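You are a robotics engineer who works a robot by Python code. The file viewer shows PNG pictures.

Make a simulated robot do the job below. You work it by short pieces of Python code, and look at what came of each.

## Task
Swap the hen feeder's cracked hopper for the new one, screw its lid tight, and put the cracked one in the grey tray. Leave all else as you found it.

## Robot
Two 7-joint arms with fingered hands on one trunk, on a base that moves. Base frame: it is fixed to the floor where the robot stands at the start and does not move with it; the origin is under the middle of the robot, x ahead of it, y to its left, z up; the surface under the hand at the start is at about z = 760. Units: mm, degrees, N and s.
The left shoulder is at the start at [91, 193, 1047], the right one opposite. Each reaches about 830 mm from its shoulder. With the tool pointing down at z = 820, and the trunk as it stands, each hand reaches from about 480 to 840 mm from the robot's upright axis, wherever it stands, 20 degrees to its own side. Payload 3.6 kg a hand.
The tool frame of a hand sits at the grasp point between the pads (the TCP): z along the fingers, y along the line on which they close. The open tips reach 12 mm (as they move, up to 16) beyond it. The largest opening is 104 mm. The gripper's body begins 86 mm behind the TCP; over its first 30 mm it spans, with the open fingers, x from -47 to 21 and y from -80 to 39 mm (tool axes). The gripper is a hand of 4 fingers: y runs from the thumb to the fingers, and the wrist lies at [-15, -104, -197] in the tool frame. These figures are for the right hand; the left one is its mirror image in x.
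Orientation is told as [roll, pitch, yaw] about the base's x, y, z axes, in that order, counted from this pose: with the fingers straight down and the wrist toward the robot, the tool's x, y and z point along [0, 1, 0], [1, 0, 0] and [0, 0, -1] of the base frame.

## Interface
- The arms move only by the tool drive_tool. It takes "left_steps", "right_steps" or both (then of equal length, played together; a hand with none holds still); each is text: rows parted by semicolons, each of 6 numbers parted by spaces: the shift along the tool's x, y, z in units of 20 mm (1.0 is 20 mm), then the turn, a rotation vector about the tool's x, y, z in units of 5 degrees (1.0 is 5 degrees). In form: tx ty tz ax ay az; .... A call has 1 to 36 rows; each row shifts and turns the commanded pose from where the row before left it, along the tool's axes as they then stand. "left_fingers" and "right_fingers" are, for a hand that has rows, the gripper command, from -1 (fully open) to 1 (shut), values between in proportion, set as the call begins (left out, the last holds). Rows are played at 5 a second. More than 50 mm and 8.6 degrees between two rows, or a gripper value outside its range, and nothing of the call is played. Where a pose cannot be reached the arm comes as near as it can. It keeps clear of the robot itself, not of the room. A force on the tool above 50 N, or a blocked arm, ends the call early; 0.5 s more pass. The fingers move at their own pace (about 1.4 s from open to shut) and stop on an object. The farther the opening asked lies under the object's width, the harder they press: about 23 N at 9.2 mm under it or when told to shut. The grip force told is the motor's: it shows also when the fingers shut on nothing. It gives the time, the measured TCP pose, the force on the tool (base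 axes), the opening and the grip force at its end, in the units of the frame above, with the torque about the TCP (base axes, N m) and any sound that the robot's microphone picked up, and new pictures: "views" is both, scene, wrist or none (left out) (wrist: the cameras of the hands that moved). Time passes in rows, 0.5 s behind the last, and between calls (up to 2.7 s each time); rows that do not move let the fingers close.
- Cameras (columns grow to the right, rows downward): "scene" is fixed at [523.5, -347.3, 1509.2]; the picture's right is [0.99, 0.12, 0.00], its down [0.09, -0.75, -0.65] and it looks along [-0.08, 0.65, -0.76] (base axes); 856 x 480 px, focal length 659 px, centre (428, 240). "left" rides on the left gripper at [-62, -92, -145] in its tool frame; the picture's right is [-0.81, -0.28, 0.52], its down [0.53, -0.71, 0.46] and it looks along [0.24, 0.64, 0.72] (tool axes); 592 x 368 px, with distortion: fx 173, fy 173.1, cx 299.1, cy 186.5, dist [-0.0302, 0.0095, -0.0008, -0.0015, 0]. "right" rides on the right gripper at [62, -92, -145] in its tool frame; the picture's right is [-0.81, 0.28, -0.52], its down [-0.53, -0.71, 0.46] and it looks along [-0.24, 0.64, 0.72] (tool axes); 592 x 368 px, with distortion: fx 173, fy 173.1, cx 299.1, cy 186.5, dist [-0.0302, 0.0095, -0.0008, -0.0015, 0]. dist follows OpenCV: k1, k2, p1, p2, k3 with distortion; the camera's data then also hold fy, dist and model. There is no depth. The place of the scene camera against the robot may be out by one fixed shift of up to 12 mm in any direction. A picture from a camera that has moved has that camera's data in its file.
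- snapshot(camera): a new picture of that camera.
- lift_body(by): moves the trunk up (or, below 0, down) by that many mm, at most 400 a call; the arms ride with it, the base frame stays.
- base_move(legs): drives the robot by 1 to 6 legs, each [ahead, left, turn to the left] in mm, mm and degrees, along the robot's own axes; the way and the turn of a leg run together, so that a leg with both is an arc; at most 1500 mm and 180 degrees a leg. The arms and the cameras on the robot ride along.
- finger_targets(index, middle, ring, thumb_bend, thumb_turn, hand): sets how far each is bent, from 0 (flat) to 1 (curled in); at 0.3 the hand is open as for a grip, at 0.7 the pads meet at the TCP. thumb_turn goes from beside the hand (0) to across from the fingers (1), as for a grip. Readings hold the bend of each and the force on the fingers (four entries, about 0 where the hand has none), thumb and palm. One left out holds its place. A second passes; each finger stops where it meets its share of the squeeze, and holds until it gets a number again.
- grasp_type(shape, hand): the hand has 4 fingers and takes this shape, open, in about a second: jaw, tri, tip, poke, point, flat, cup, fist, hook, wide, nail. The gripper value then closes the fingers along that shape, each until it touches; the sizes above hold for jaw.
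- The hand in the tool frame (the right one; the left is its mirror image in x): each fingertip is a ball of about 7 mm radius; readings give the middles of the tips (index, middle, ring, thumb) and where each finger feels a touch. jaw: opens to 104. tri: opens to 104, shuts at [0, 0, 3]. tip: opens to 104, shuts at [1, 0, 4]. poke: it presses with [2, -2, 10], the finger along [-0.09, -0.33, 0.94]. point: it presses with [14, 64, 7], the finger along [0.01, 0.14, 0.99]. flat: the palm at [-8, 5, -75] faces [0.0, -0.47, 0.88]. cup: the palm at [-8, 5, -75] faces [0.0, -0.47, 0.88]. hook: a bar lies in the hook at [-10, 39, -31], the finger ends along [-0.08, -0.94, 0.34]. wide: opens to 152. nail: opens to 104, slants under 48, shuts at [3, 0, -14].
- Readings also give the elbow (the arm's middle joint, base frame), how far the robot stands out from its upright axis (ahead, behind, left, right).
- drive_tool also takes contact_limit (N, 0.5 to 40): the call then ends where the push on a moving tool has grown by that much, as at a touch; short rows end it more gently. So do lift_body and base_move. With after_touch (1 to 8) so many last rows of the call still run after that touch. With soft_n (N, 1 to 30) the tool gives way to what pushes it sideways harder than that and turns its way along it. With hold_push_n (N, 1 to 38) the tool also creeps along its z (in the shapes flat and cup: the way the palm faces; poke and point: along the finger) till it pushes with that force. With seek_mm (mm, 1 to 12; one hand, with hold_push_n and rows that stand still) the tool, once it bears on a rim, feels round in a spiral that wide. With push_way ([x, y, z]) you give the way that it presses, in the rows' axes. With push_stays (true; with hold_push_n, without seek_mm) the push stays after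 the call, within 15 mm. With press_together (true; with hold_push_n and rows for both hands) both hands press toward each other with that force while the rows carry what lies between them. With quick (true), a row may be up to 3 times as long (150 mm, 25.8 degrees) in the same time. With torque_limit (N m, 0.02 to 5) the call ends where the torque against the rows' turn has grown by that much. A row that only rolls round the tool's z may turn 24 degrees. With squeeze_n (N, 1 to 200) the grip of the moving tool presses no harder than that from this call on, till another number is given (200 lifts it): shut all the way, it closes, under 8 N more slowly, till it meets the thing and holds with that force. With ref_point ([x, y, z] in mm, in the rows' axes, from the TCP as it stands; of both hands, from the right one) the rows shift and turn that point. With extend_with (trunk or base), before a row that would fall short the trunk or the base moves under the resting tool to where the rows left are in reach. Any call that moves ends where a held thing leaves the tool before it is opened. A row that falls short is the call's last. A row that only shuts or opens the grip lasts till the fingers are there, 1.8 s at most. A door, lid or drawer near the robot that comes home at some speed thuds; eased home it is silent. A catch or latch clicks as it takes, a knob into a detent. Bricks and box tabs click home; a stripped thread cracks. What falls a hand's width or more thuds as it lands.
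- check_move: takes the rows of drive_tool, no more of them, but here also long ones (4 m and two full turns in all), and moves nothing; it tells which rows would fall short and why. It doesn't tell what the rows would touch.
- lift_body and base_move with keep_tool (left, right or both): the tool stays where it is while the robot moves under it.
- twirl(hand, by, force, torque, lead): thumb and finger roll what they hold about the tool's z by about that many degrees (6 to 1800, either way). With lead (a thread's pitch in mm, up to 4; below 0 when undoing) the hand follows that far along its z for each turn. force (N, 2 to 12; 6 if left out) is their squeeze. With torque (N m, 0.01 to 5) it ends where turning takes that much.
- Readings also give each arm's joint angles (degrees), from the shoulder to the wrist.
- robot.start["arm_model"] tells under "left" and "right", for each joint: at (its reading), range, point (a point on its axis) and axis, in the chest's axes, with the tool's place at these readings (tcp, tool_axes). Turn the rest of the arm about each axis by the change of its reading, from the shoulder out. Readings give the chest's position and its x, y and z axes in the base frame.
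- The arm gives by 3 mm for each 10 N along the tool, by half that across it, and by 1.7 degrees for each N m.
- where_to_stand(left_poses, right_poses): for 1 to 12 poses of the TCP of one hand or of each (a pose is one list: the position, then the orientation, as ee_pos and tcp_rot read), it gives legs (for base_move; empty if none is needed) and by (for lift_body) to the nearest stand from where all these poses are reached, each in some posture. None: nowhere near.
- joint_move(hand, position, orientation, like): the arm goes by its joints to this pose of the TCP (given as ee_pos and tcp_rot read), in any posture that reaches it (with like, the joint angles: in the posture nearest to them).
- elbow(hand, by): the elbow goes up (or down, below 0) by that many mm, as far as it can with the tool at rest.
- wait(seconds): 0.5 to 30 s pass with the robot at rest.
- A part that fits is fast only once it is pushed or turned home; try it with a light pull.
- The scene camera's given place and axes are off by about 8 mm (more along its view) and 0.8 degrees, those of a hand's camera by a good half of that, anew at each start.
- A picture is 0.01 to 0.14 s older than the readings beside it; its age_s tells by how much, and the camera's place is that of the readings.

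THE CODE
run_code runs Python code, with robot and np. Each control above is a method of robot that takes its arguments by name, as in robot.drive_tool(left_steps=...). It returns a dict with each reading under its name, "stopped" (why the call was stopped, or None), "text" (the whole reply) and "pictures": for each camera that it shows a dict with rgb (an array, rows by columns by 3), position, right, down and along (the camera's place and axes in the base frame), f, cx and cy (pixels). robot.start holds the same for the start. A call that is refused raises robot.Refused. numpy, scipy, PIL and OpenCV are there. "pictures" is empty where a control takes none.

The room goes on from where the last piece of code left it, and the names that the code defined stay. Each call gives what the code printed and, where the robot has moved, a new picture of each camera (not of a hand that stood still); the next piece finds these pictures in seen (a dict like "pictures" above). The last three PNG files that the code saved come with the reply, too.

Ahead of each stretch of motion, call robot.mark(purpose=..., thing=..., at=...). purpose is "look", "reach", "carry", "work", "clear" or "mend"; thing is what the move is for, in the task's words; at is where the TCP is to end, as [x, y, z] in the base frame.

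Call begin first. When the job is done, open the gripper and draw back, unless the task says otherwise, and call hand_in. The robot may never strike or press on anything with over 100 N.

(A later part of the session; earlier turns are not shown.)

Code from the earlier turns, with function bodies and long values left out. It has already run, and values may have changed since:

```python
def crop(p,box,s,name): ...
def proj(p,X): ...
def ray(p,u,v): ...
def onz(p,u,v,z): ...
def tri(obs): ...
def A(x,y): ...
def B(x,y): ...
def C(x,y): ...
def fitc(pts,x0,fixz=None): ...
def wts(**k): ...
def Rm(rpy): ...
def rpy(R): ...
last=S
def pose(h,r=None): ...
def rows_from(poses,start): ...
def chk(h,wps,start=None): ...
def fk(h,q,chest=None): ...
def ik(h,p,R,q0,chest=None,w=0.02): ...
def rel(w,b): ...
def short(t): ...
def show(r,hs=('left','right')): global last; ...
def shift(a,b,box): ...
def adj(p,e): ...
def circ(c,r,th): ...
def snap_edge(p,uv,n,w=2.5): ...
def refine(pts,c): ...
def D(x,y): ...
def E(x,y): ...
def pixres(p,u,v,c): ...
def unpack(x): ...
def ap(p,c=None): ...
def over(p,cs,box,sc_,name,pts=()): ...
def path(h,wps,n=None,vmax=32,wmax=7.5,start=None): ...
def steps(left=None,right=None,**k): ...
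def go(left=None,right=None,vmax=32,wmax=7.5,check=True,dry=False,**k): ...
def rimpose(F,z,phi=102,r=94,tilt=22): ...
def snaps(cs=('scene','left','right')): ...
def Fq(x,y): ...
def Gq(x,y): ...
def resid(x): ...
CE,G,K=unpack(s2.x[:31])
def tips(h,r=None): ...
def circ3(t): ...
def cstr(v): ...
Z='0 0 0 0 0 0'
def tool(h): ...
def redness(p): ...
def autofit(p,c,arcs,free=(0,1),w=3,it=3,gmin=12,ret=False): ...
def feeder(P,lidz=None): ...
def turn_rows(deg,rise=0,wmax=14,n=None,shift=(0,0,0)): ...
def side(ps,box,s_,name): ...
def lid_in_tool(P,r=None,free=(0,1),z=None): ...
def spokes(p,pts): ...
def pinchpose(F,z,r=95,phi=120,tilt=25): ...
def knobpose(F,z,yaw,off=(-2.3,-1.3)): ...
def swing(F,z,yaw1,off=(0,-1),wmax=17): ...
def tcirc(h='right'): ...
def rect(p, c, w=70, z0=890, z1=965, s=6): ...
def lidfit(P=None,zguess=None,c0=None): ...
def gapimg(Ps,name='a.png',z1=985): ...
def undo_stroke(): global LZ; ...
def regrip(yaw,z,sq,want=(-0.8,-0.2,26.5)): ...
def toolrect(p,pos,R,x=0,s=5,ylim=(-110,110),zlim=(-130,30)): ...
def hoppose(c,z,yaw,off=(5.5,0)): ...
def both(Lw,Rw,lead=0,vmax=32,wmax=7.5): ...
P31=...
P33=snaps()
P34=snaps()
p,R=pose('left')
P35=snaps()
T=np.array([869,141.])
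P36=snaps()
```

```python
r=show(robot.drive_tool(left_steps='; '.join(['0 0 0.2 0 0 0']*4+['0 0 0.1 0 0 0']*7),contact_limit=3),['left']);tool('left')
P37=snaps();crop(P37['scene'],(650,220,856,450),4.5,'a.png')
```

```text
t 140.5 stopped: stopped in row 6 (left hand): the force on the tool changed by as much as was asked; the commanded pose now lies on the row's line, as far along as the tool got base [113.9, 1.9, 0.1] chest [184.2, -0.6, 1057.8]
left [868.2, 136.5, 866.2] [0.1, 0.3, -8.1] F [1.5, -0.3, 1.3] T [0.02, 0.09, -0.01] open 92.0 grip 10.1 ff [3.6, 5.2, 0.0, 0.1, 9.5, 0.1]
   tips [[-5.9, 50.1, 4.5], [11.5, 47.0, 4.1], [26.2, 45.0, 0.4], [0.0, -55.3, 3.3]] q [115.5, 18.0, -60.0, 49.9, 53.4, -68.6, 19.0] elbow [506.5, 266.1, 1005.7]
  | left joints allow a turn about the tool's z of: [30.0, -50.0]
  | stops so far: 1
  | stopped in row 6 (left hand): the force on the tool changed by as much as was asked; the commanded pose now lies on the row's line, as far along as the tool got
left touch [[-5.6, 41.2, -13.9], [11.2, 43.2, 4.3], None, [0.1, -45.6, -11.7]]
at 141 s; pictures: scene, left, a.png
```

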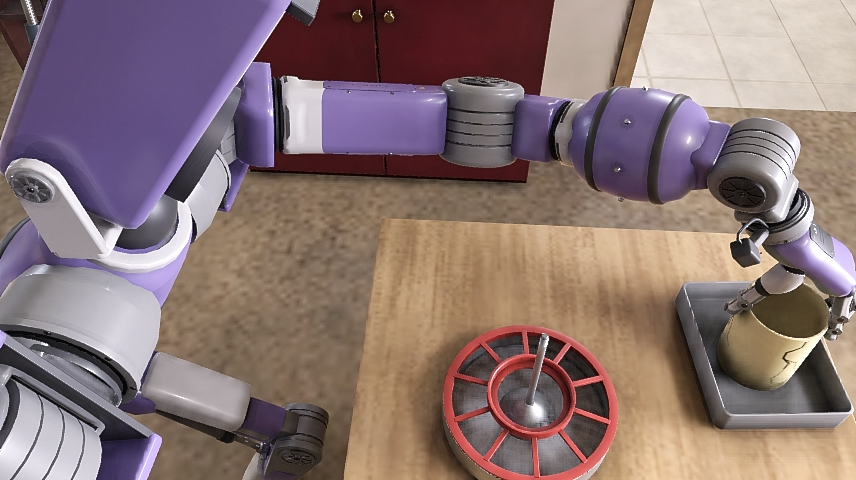

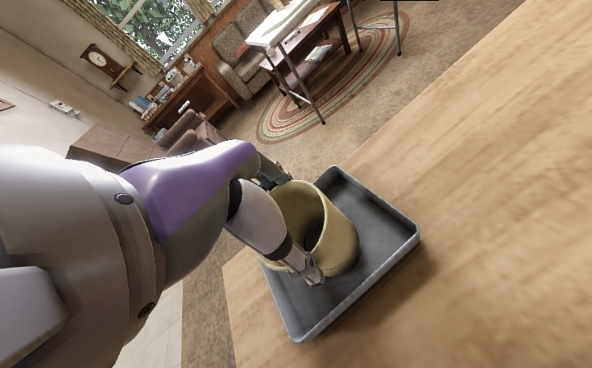

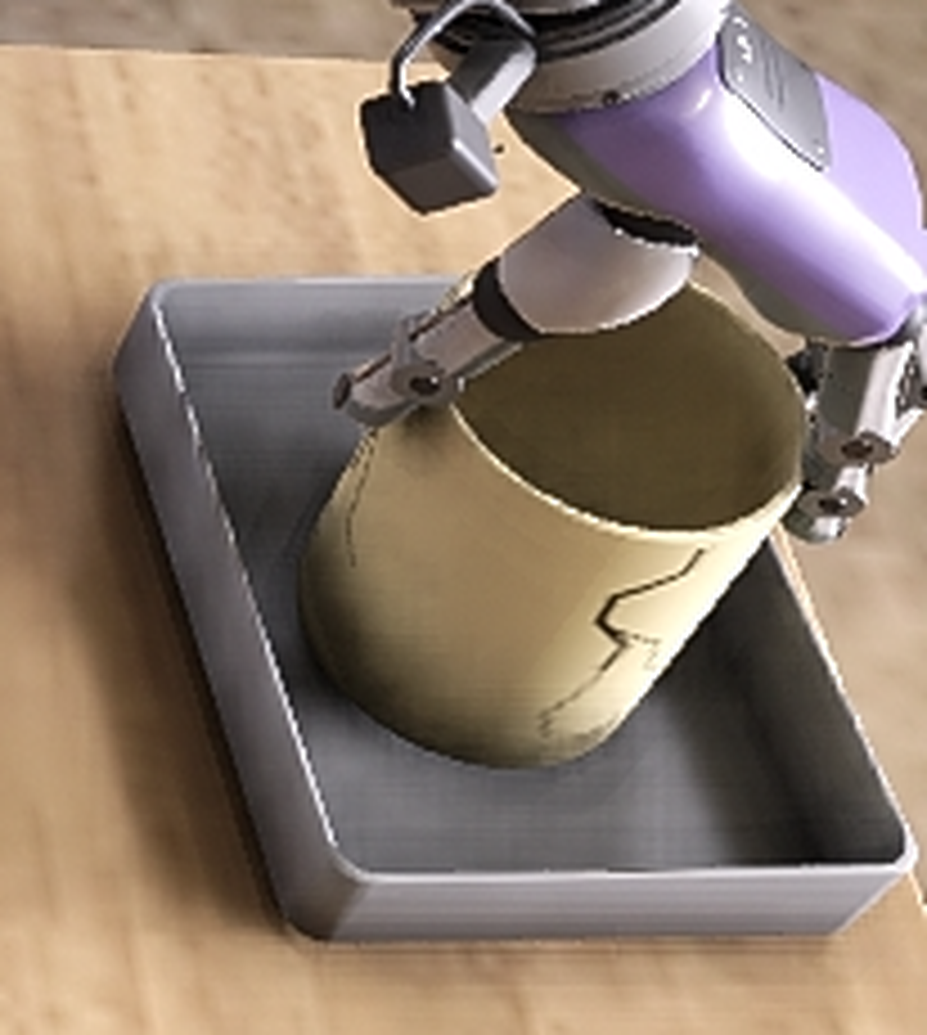

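```python
N=np.array([690.0,-178.5])
p,R=pose('left')
ps=[(p-[0,0,1.0],R),(p-[0,0,1.5],R),(p-[0,0,1.5],R)]
ps+=path('left',[[p[0]-2,p[1],915,0,0,-8],[840,95,950,0,0,-13],[740,-90,950,0,0,-28],hoppose(N,925,-35),hoppose(N,900,-35)],vmax=28,start=ps[-1])
st=dict(left_steps=rows_from(ps,(p,R)));t=robot.check_move(**st)['text'];print(len(ps),t)
if 'fall short' not in t:
    robot.mark(purpose='reach',thing='new hopper',at=[float(v) for v in hoppose(N,859,-35)[:3]])
    r=show(robot.drive_tool(**st,left_fingers=-0.65));tool('right')
    P38=snaps();print([np.round(v) for v in fk('left',r['left_joint angles'])[2]])
    print(autofit(ap(P38['left']),G['ntop'],[(0,360)],w=3),autofit(ap(P38['left']),G['nbot'],[(150,270)],w=3))
    over(ap(P38['left']),[G['ntop'],G['nbot']],(230,140,400,340),5,'a.png',tips('left'));over(ap(P38['right']),[G['ntop'],G['nbot']],(170,60,300,190),6,'b.png',tips('left'))
```

```text
22 every row is in reach
left fingertips at the last pose, as now bent (base frame): [[725.0, -218.0, 895.0], [733.0, -201.0, 896.0], [740.0, -188.0, 900.0], [643.0, -152.0, 896.0]]
t 146.7 stopped: None base [113.9, 1.9, 0.1] chest [184.5, -0.0, 1060.1]
left [687.8, -184.0, 899.6] [0.4, -0.2, -34.8] F [0.7, 0.2, 0.2] T [-0.02, 0.02, -0.04] open 124.8 grip 0.1 ff [0.1, 0.0, 0.0, 0.0, 0.1, 0.0]
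   tips [[-6.0, 68.3, -2.4], [11.2, 69.5, -1.4], [27.1, 71.2, -6.3], [0.2, -70.3, -4.3]] q [124.2, -1.7, -78.9, 74.7, 60.9, -72.4, 42.5] elbow [513.4, 153.4, 1046.3]
right [501.2, -368.3, 1010.8] [-0.2, -0.1, 10.1] F [-0.6, 0.6, -1.1] T [-0.02, 0.04, 0.0] open 17.5 grip 11.7 ff [4.5, 6.5, 0.1, 0.0, 10.3, 0.1]
   tips [[9.8, 12.7, 2.7], [-8.8, 15.9, 3.6], [-24.6, -4.0, -66.1], [-0.2, -17.2, 3.0]] q [147.5, 98.5, -75.0, 125.0, -82.7, 86.6, -161.5] elbow [180.9, -505.0, 1049.2]
  | left joints allow a turn about the tool's z of: [70.0, -50.0]
  | stops so far: 1
right touch [[8.4, 11.3, 3.5], [-6.2, 14.1, 9.9], None, [0.1, -15.1, 2.7]]
[array([ 201.,  125., 1049.]), array([ 200.,  193., 1049.]), array([ 294.,  190., 1047.]), array([ 512.,  155., 1048.]), array([ 562.,   74., 1062.]), array([ 609., -113., 1098.]), array([ 637., -131., 1054.])]
(array([ 689.98, -176.09,  872.74,   44.29]), 0.45, 65) (array([ 686.45, -175.82,  756.55,   44.29]), 0.15, 30)
at 147 s; pictures: scene, left, a.png, b.png
```

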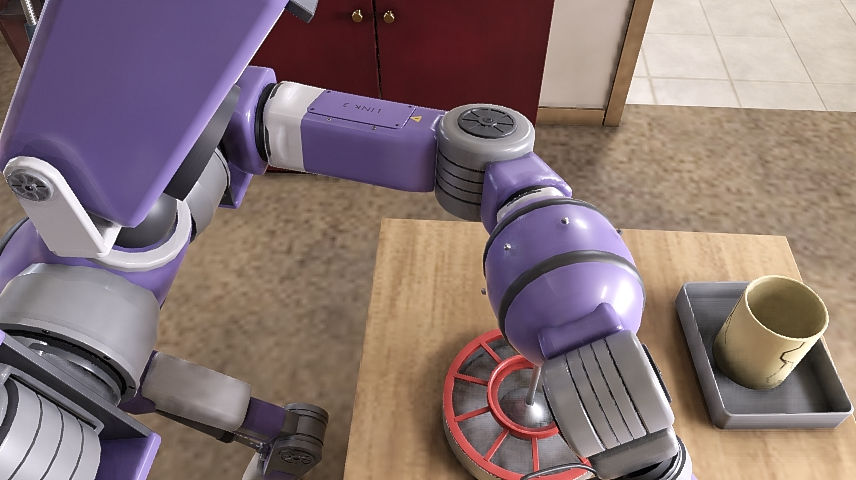

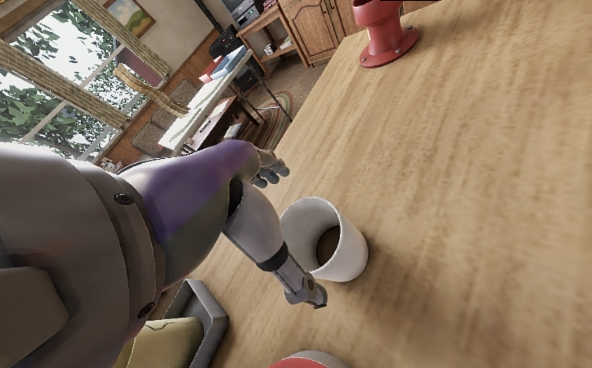

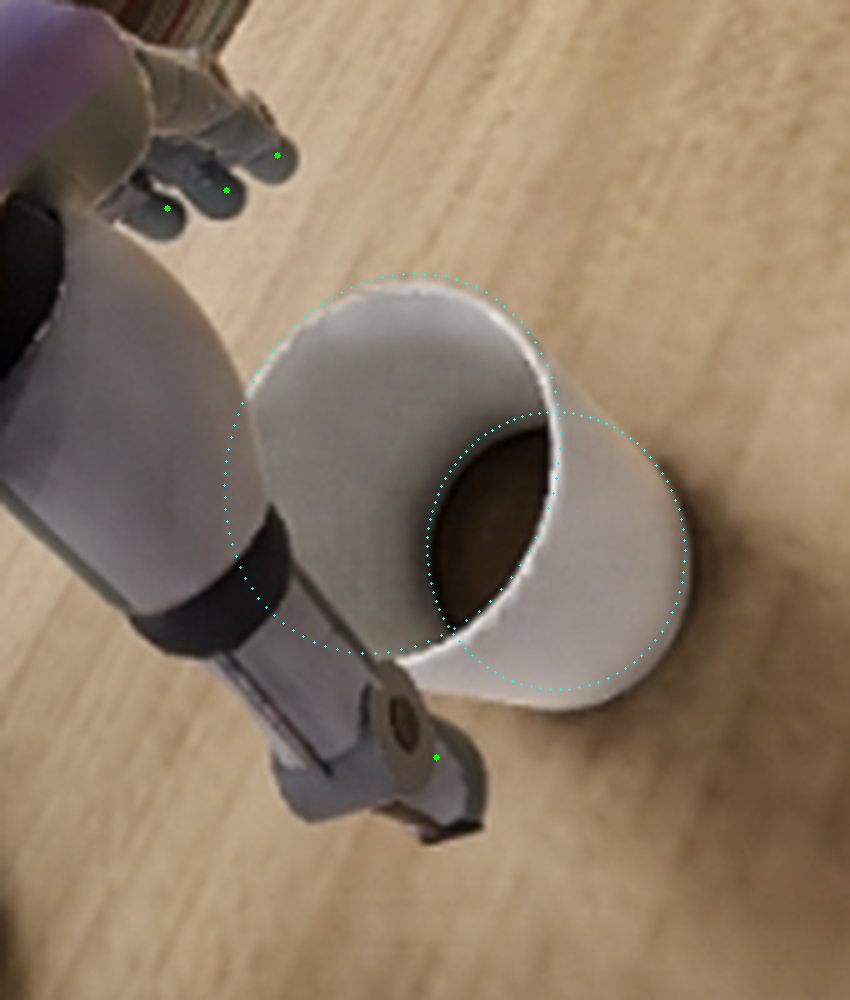

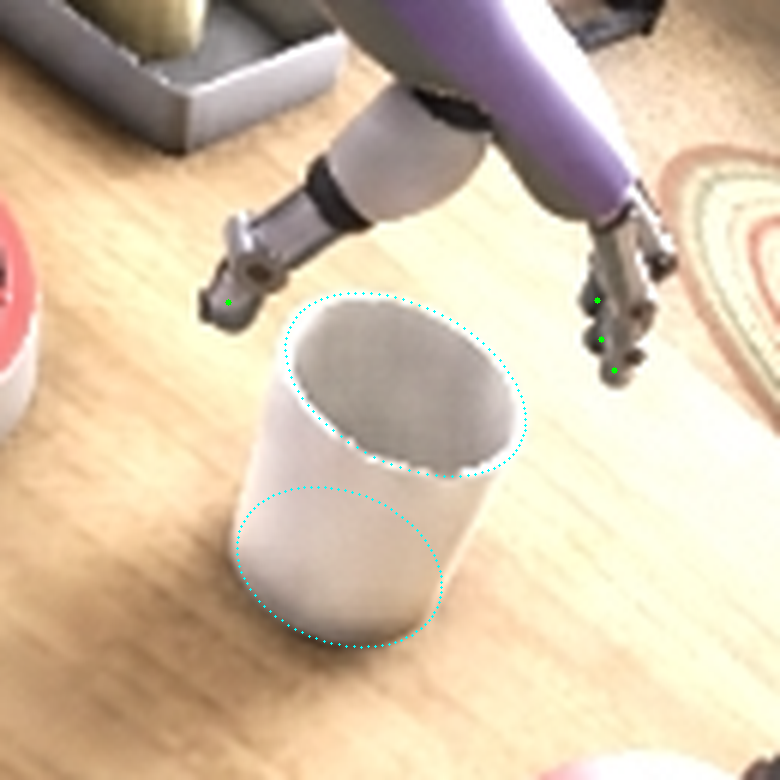

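```python
N=np.array([688.3,-176.7])
r=go([hoppose(N,885,-35),hoppose(N,859,-35)],vmax=12);tool('left')
if not r['stopped'] and abs(np.array(r['left_contact_force'])).max()<2.5:
    r=show(robot.drive_tool(left_steps='; '.join([Z]*7),left_fingers=1,squeeze_n=10),['left']);tool('left')
P39=snaps()
crop(P39['left'],(230,140,400,340),4.5,'a.png');crop(P39['right'],(170,60,300,190),6,'b.png')
```

```text
6 rows
t 148.2 stopped: None base [113.9, 1.9, 0.1] chest [184.5, 0.1, 1060.0]
left [684.7, -180.4, 859.7] [-0.4, -0.3, -35.3] F [0.3, 0.8, -0.6] T [-0.01, 0.02, -0.03] open 124.8 grip 0.0 ff [0.0, 0.0, 0.1, 0.0, 0.1, 0.1]
   tips [[-6.0, 68.3, -2.4], [11.2, 69.5, -1.4], [27.1, 71.2, -6.3], [0.2, -70.3, -4.3]] q [119.6, -0.2, -80.6, 77.0, 57.5, -69.5, 43.7] elbow [510.4, 164.9, 1023.8]
  | left joints allow a turn about the tool's z of: [70.0, -60.0]
  | stops so far: 1
left touch None
t 151.0 stopped: None base [113.9, 1.9, 0.1] chest [184.4, 0.1, 1060.0]
left [684.4, -180.2, 860.2] [-0.4, 0.0, -35.3] F [1.1, -0.2, 2.4] T [0.05, 0.09, 0.03] open 96.9 grip 10.0 ff [9.4, 4.2, 0.0, 0.1, 13.1, 0.0]
   tips [[-5.8, 50.5, 4.7], [10.7, 45.6, 4.5], [26.3, 43.0, 0.2], [0.2, -58.4, 2.2]] q [119.6, -0.2, -80.5, 76.8, 57.7, -69.7, 43.5] elbow [509.5, 161.2, 1022.9]
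  | left joints allow a turn about the tool's z of: [70.0, -60.0]
  | stops so far: 1
left touch [[-6.9, 39.2, -14.5], [11.4, 40.0, 3.7], None, [-1.2, -46.5, -14.6]]
at 151 s; pictures: scene, left, a.png, b.png
```

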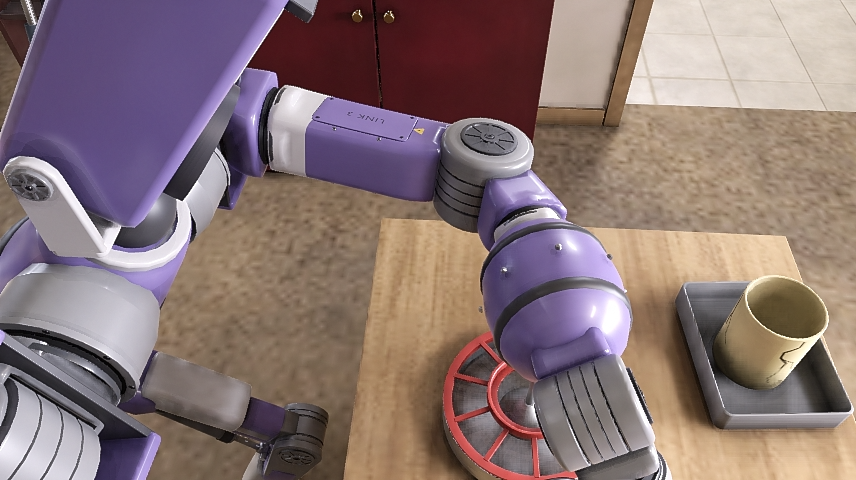

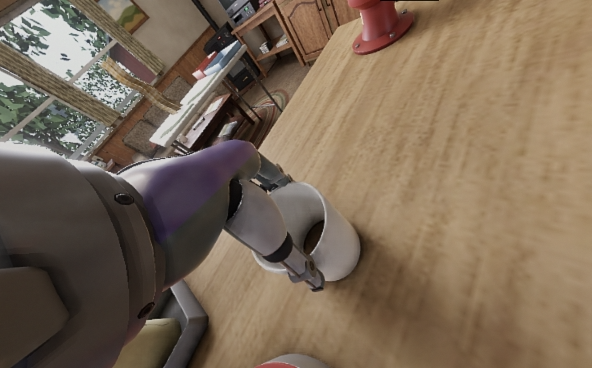

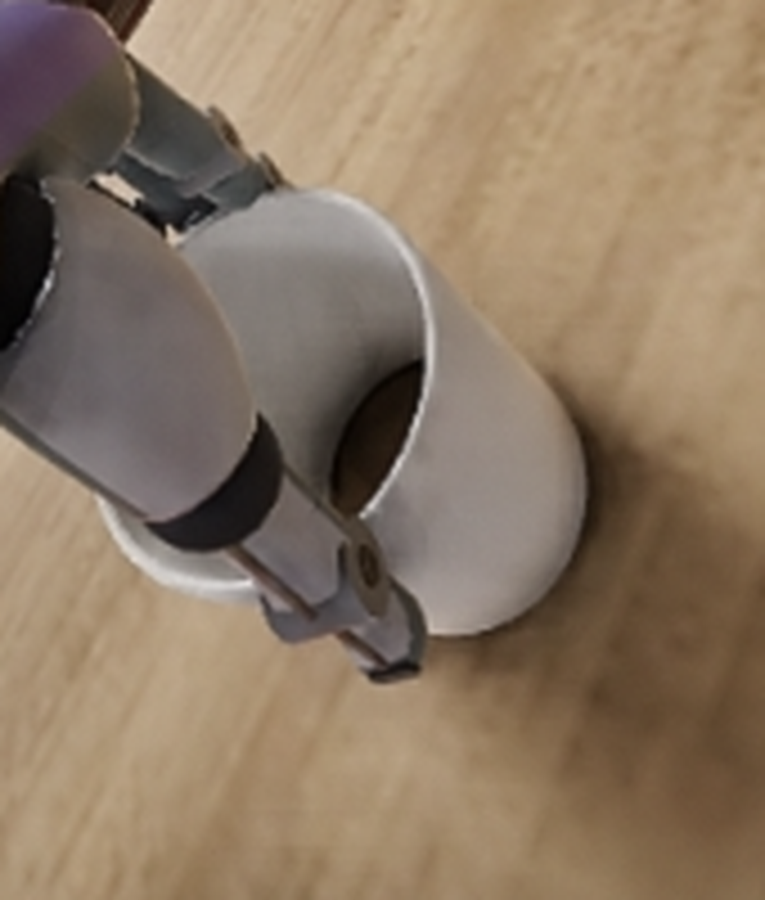

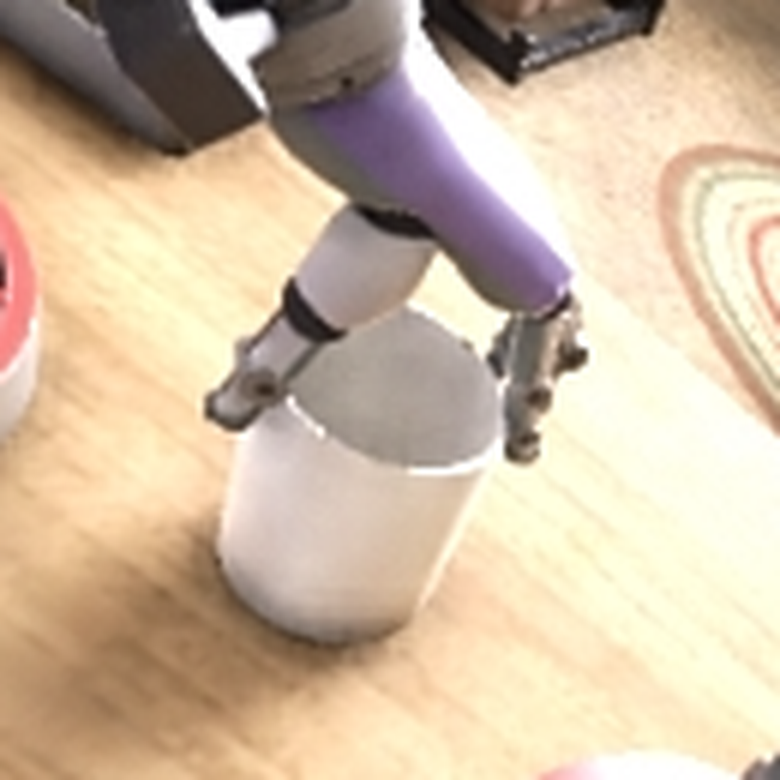

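```python
F=np.array([588.5,32.8])
robot.mark(purpose='carry',thing='new hopper',at=[586,29,905])
p,R=pose('left')
ps=[(p+[0,0,z],R) for z in(3,9,19)]
ps+=path('left',[[680,-170,960,0,0,-35],[655,-110,1045,0,0,-35],[615,-25,1068,0,0,-35],hoppose(F,1062,-35,off=(5.5,-2))],vmax=25,start=ps[-1])
st=dict(left_steps=rows_from(ps,(p,R)));t=robot.check_move(**st)['text'];print(len(ps),t)
if 'fall short' not in t:
    r=show(robot.drive_tool(**st));tool('left');tool('right')
    P40=snaps()
    crop(P40['scene'],(430,130,660,480),3,'a.png');crop(P40['left'],(230,140,420,340),4.5,'b.png')
```

```text
19 every row is in reach
left fingertips at the last pose, as now bent (base frame): [[625.0, -8.0, 1055.0], [630.0, 9.0, 1056.0], [638.0, 23.0, 1061.0], [539.0, 59.0, 1058.0]]
t 155.1 stopped: None base [113.9, 1.9, 0.1] chest [184.9, -0.7, 1057.4]
left [586.9, 24.9, 1059.2] [-0.1, 0.2, -34.9] F [0.0, -0.3, -1.6] T [0.01, -0.02, 0.01] open 97.0 grip 10.5 ff [7.5, 4.2, 0.0, 0.0, 11.4, 0.0]
   tips [[-5.8, 49.9, 5.3], [10.7, 45.6, 4.5], [26.3, 43.0, 0.2], [0.6, -57.3, 1.9]] q [135.6, 33.2, -60.1, 111.6, 85.2, -93.3, 43.7] elbow [468.8, 345.0, 1108.9]
right [501.1, -368.3, 1010.6] [-0.2, -0.1, 10.1] F [-0.3, 0.0, 0.0] T [0.0, 0.03, 0.0] open 18.0 grip 12.1 ff [4.5, 7.1, 0.0, 0.1, 10.0, 0.0]
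   tips [[9.1, 12.2, 3.0], [-8.6, 17.2, 3.9], [-24.6, -4.0, -66.1], [1.2, -16.6, 3.8]] q [147.2, 98.3, -74.3, 124.8, -82.5, 86.9, -161.5] elbow [184.5, -502.2, 1046.9]
  | left joints allow a turn about the tool's z of: [130.0, -100.0]
  | stops so far: 1
left touch [[-6.6, 38.1, -13.3], [11.2, 40.5, 4.0], None, [0.4, -47.5, -13.5]]
right touch [[7.4, 10.8, 2.7], [-5.5, 13.5, 9.7], None, [0.7, -15.0, 3.6]]
at 155 s; pictures: scene, left, a.png, b.png
```

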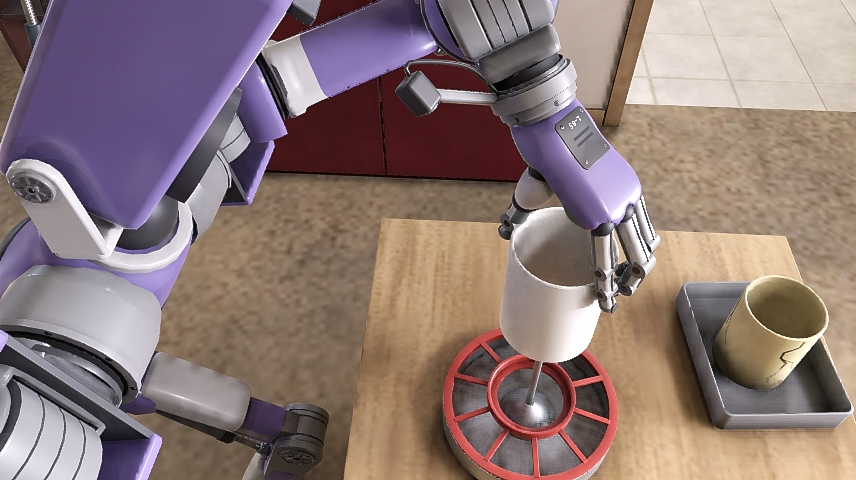

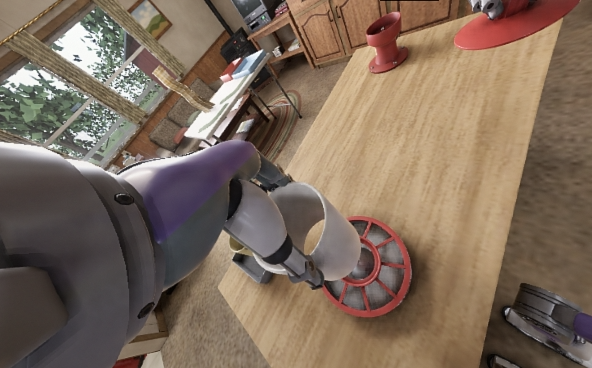

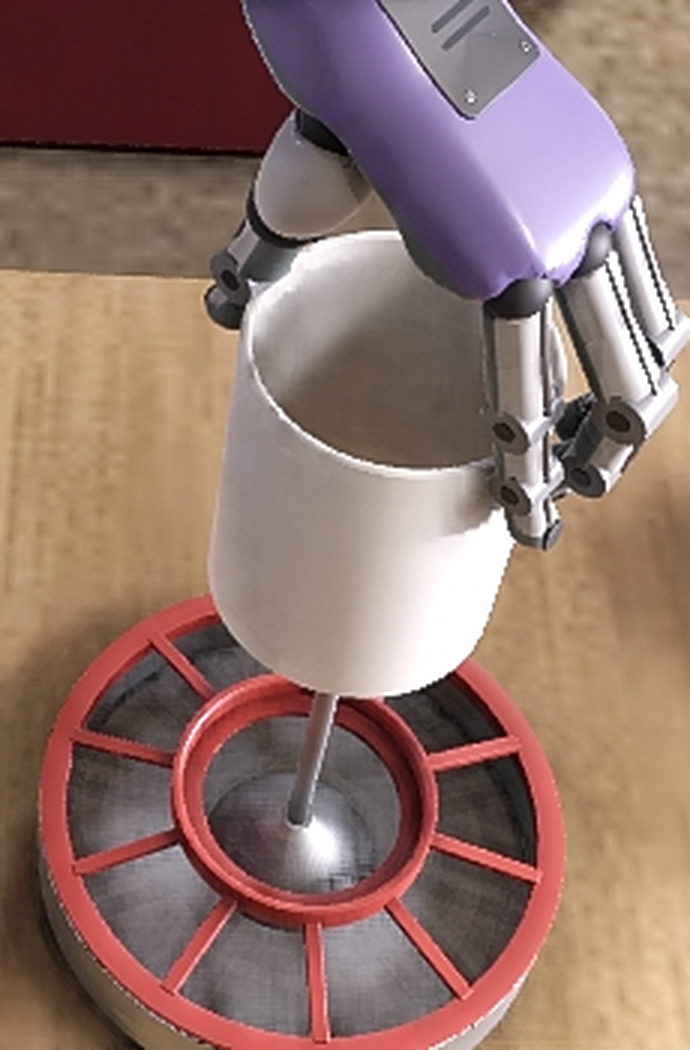

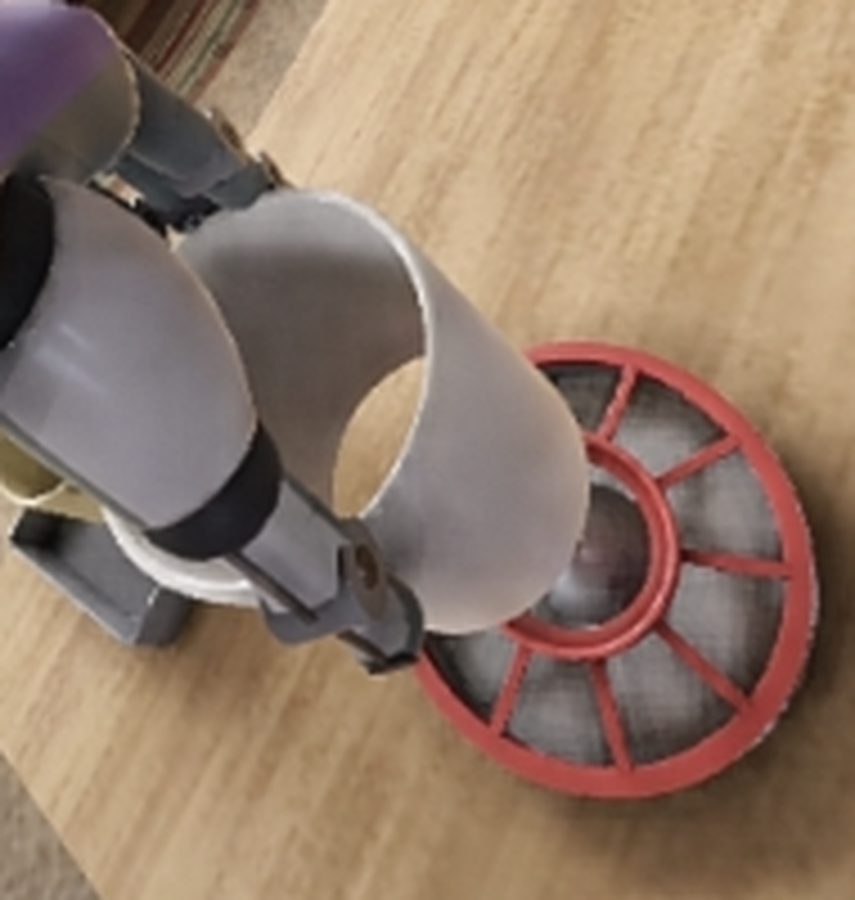

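```python
def hopfit(P,r,L=116.2):
    p,R=pose('left',r);zt=p[2]+13.5;c0=(p+R@[5.5,-3,0])[:2]
    a=autofit(ap(P['left']),[*c0,zt-L,44.3],[(140,250)],w=3)
    b=autofit(ap(P['scene']),[*c0,zt-L,44.3],[(-175,-25)],w=4)
    c=autofit(ap(P['left']),[*c0,zt,43.2],[(215,300)],w=3)
    print('bottom by left',a,'by scene',b,'top by left',c)
    return a[0],b[0]
a,b=hopfit(P40,last)
col=autofit(ap(P36['scene']),[*F,808,51],[(20,160)],w=3,free=(0,1,3));print(col)
print(autofit(ap(P36['scene']),[*F,*G['pan'][2:]],[(-220,200)][:1],w=3),autofit(ap(P40['left']),[*F,*G['pan'][2:]],[(130,290)],w=3))
cs=[a,b,[*F,808,51],[*F,808,47],[*F,803,38.5],[*F,*G['pan'][2:]]]
over(ap(P40['scene']),cs,(460,290,610,450),6,'a.png');over(ap(P40['left']),cs,(290,200,420,330),7,'b.png')
```

```text
bottom by left (array([584.71,  33.74, 956.5 ,  44.3 ]), 0.25, 28) by scene (array([586.12,  31.04, 956.5 ,  44.3 ]), 0.29, 38) top by left (array([ 588.02,   34.7 , 1072.7 ,   43.2 ]), 0.13, 22)
(array([591.08,  36.28, 808.  ,  48.23]), 0.32, 34)
(array([589.54,  32.08, 797.33, 100.47]), 0.24, 93) (array([585.87,  33.41, 797.33, 100.47]), 0.21, 40)
at 155 s; pictures: a.png, b.png
```

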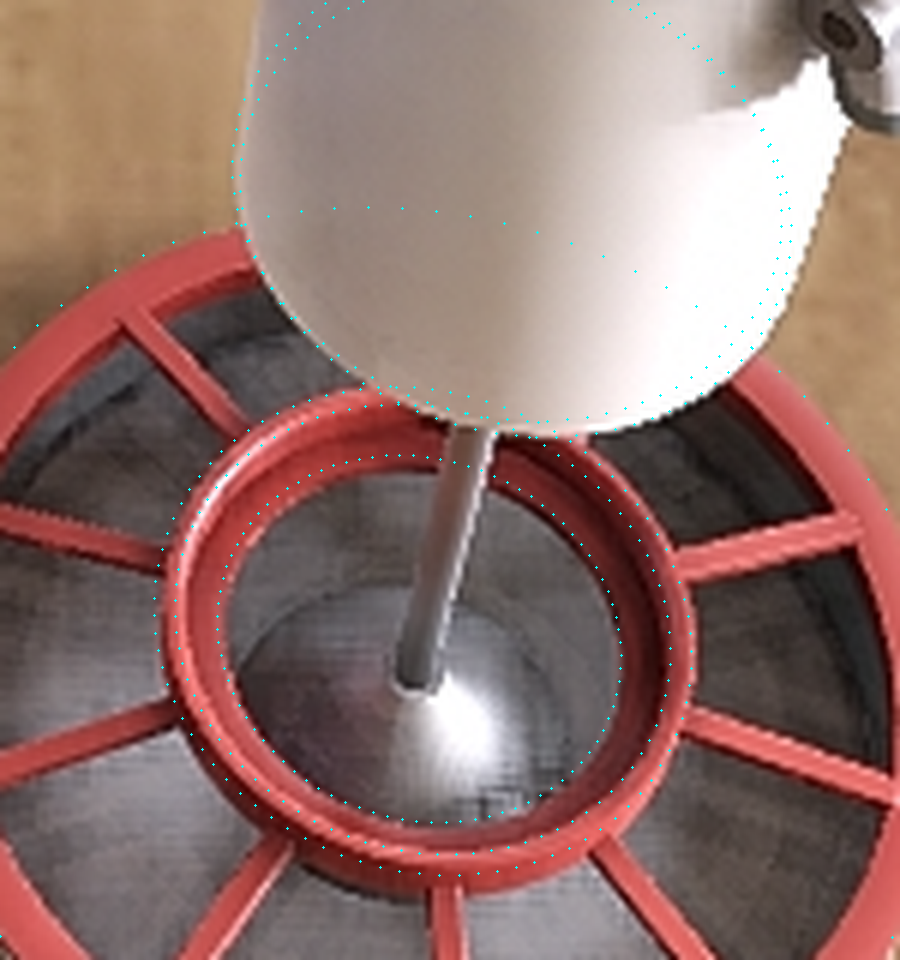

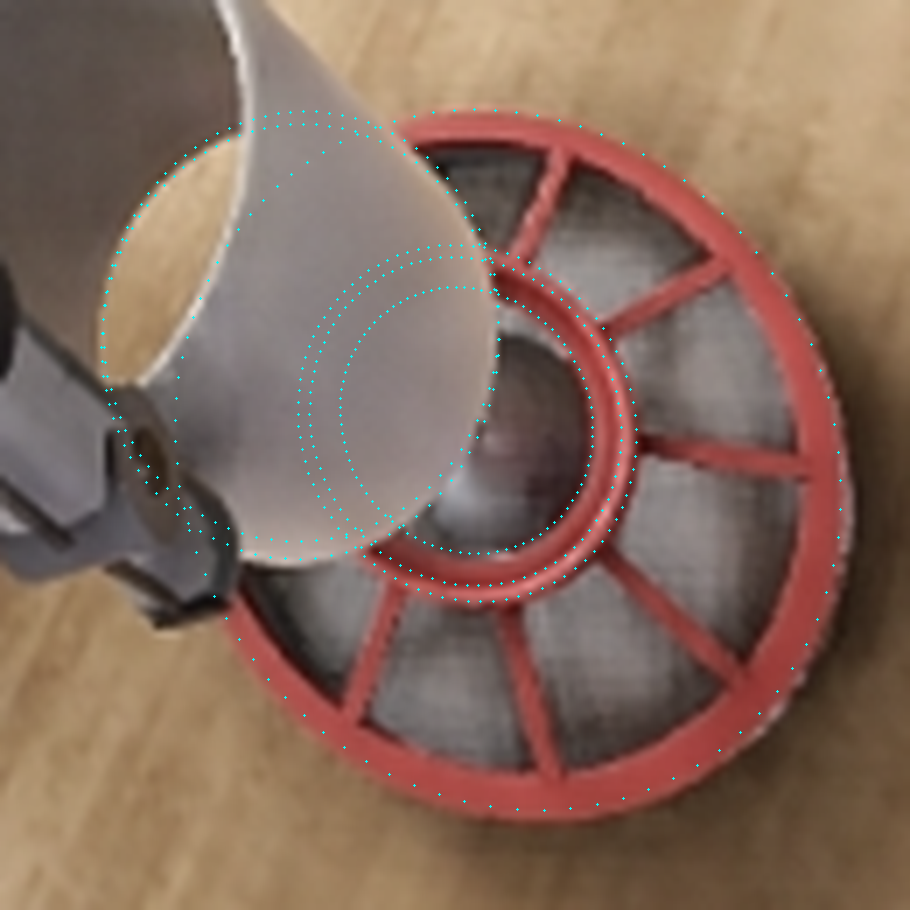

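```python
p,R=pose('left')
r=go([[p[0]+1.8,p[1]+0.5,1000,0,0,-35],[p[0]+1.8,p[1]+0.5,921,0,0,-35]],vmax=18);tool('left')
P41=snaps();a,b=hopfit(P41,last)
print(autofit(ap(P41['scene']),[*F,*G['pan'][2:]],[(-215,25)],w=3),autofit(ap(P41['left']),[*F,*G['pan'][2:]],[(130,290)],w=3))
crop(P41['scene'],(470,320,600,460),7,'a.png');crop(P41['left'],(290,190,410,320),7,'b.png');crop(P41['right'],(50,50,180,140),8,'c.png')
```

```text
10 rows
t 157.5 stopped: None base [113.9, 1.9, 0.1] chest [184.9, -0.7, 1057.4]
left [589.2, 26.6, 921.5] [0.2, 0.0, -34.9] F [1.2, 0.1, -1.0] T [-0.01, -0.03, 0.01] open 97.0 grip 10.1 ff [8.5, 4.0, 0.0, 0.0, 12.2, 0.0]
   tips [[-5.8, 49.9, 5.3], [10.7, 45.6, 4.5], [26.3, 43.0, 0.2], [0.6, -57.3, 1.9]] q [118.7, 38.8, -67.4, 124.2, 68.0, -83.3, 47.4] elbow [459.4, 370.0, 1025.6]
  | left joints allow a turn about the tool's z of: [200.0, -160.0]
  | stops so far: 1
left touch [[-4.9, 37.5, -13.6], [9.9, 40.1, 3.9], None, [0.3, -47.7, -12.7]]
bottom by left (array([586.93,  33.64, 818.8 ,  44.3 ]), 0.15, 28) by scene (array([588.48,  30.06, 818.8 ,  44.3 ]), 0.32, 38) top by left (array([590.85,  36.27, 935.  ,  43.2 ]), 0.13, 22)
(array([589.57,  32.05, 797.33, 100.47]), 0.24, 49) (array([587.59,  33.6 , 797.33, 100.47]), 0.25, 40)
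at 157 s; pictures: scene, left, a.png, b.png, c.png
```

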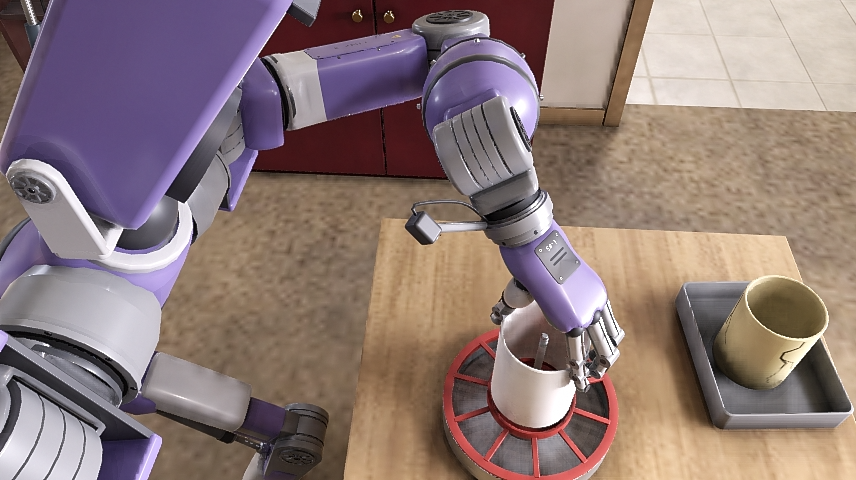

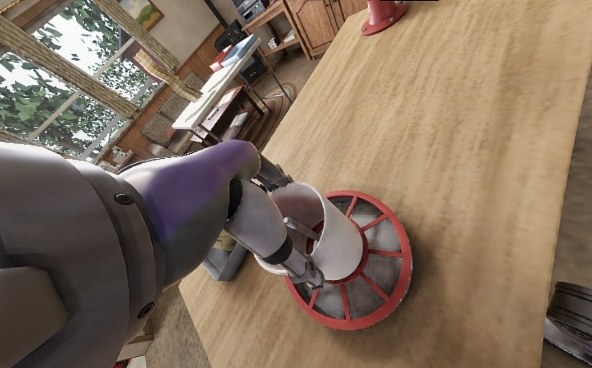

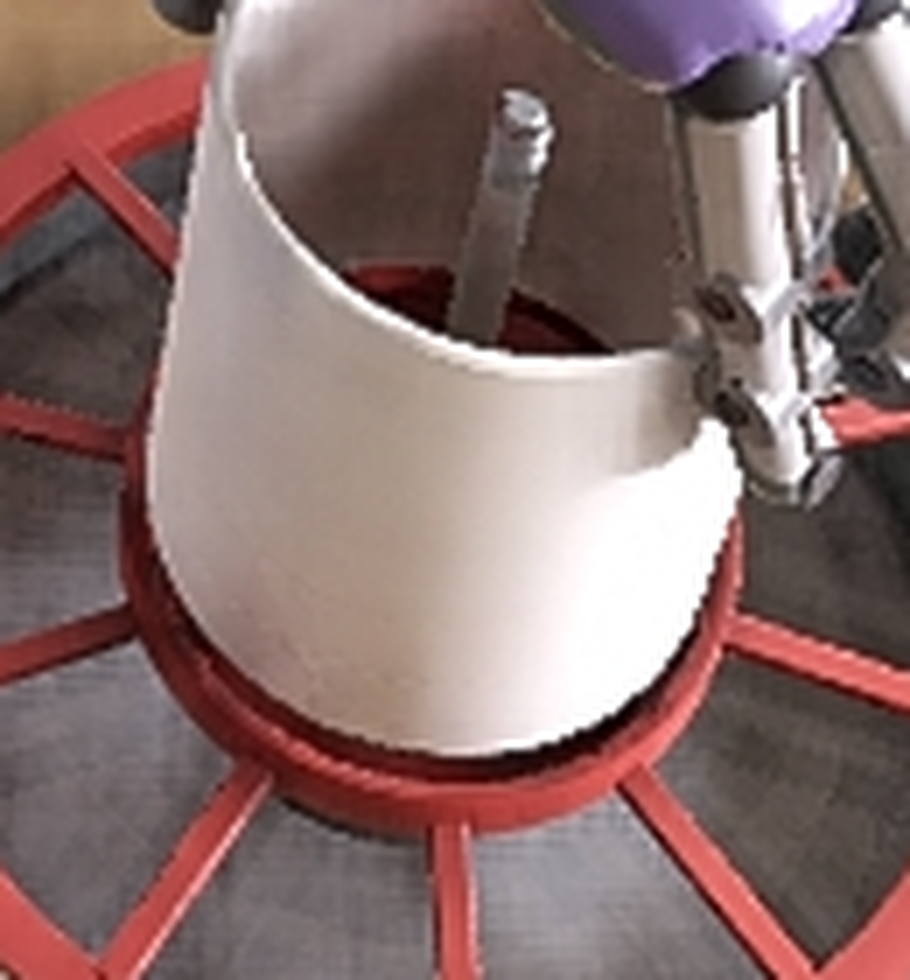

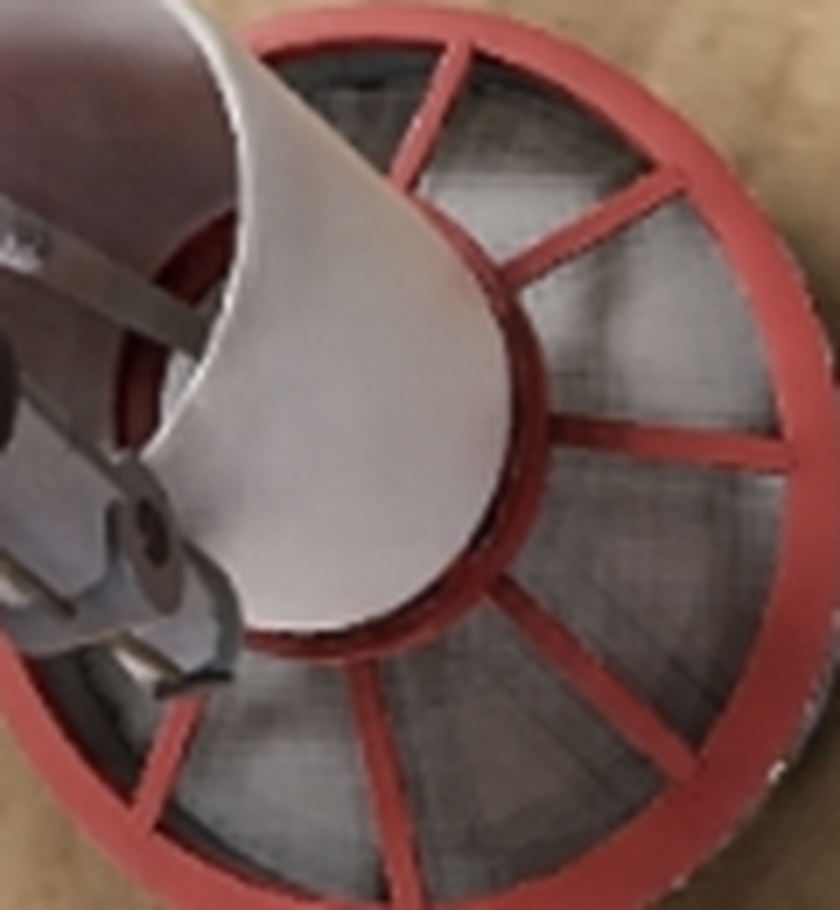

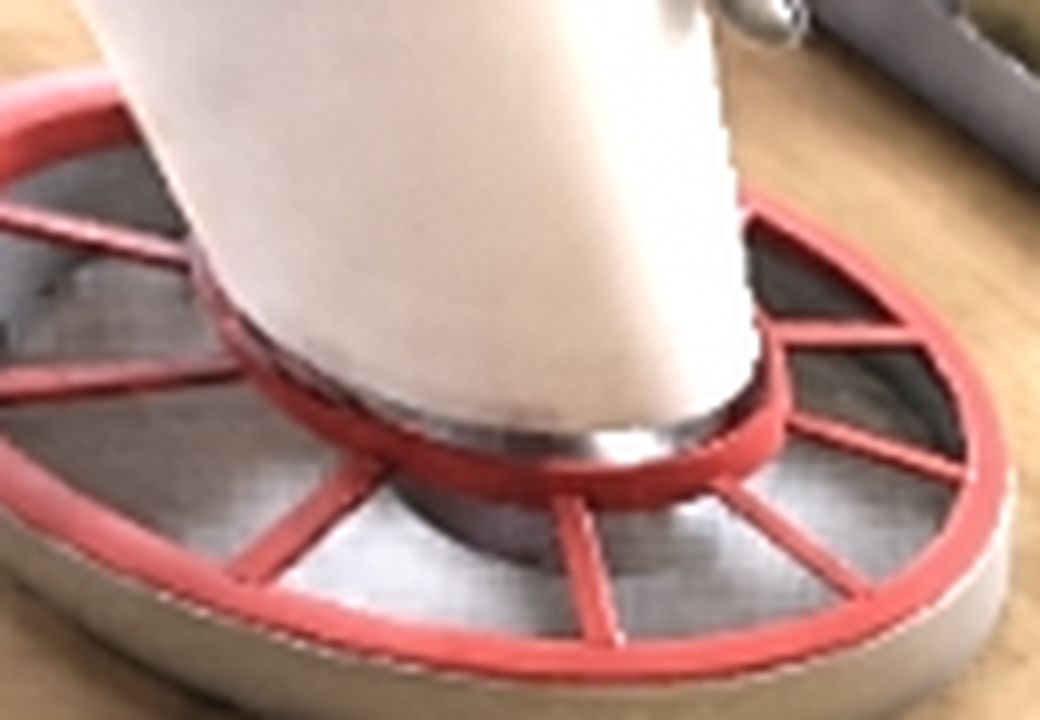

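```python
d=pose('left')[1].T@np.array([0.7,0.3,-3.0])/20
r=show(robot.drive_tool(left_steps=cstr([*d,0,0,0])+'; '+'; '.join(['0 0 0.125 0 0 0']*9),contact_limit=5),['left']);tool('left')
P42=snaps()
side([P31['scene'],P34['scene'],P42['scene']],(475,300,600,450),3.5,'a.png');side([P34['right'],P42['right']],(30,0,180,140),4.5,'b.png')
```

```text
t 159.7 stopped: stopped in row 9 (left hand): the force on the tool changed by as much as was asked; the commanded pose now lies on the row's line, as far along as the tool got base [113.9, 1.9, 0.1] chest [184.7, -0.8, 1057.4]
left [589.4, 26.5, 907.1] [0.3, 0.0, -34.9] F [1.2, -1.4, 1.1] T [0.0, 0.0, -0.01] open 97.1 grip 10.2 ff [8.0, 3.6, 0.0, 0.0, 11.3, 0.1]
   tips [[-5.8, 49.9, 5.3], [10.7, 45.6, 4.5], [26.3, 43.0, 0.2], [0.6, -57.3, 1.9]] q [116.7, 39.1, -68.3, 124.8, 65.7, -82.3, 47.4] elbow [456.3, 366.9, 1016.5]
  | left joints allow a turn about the tool's z of: [200.0, -160.0]
  | stops so far: 1
  | stopped in row 9 (left hand): the force on the tool changed by as much as was asked; the commanded pose now lies on the row's line, as far along as the tool got
left touch [[-6.4, 37.9, -14.0], [9.7, 40.0, 4.3], None, [0.6, -48.1, -13.2]]
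at 160 s; pictures: scene, left, a.png, b.png
```

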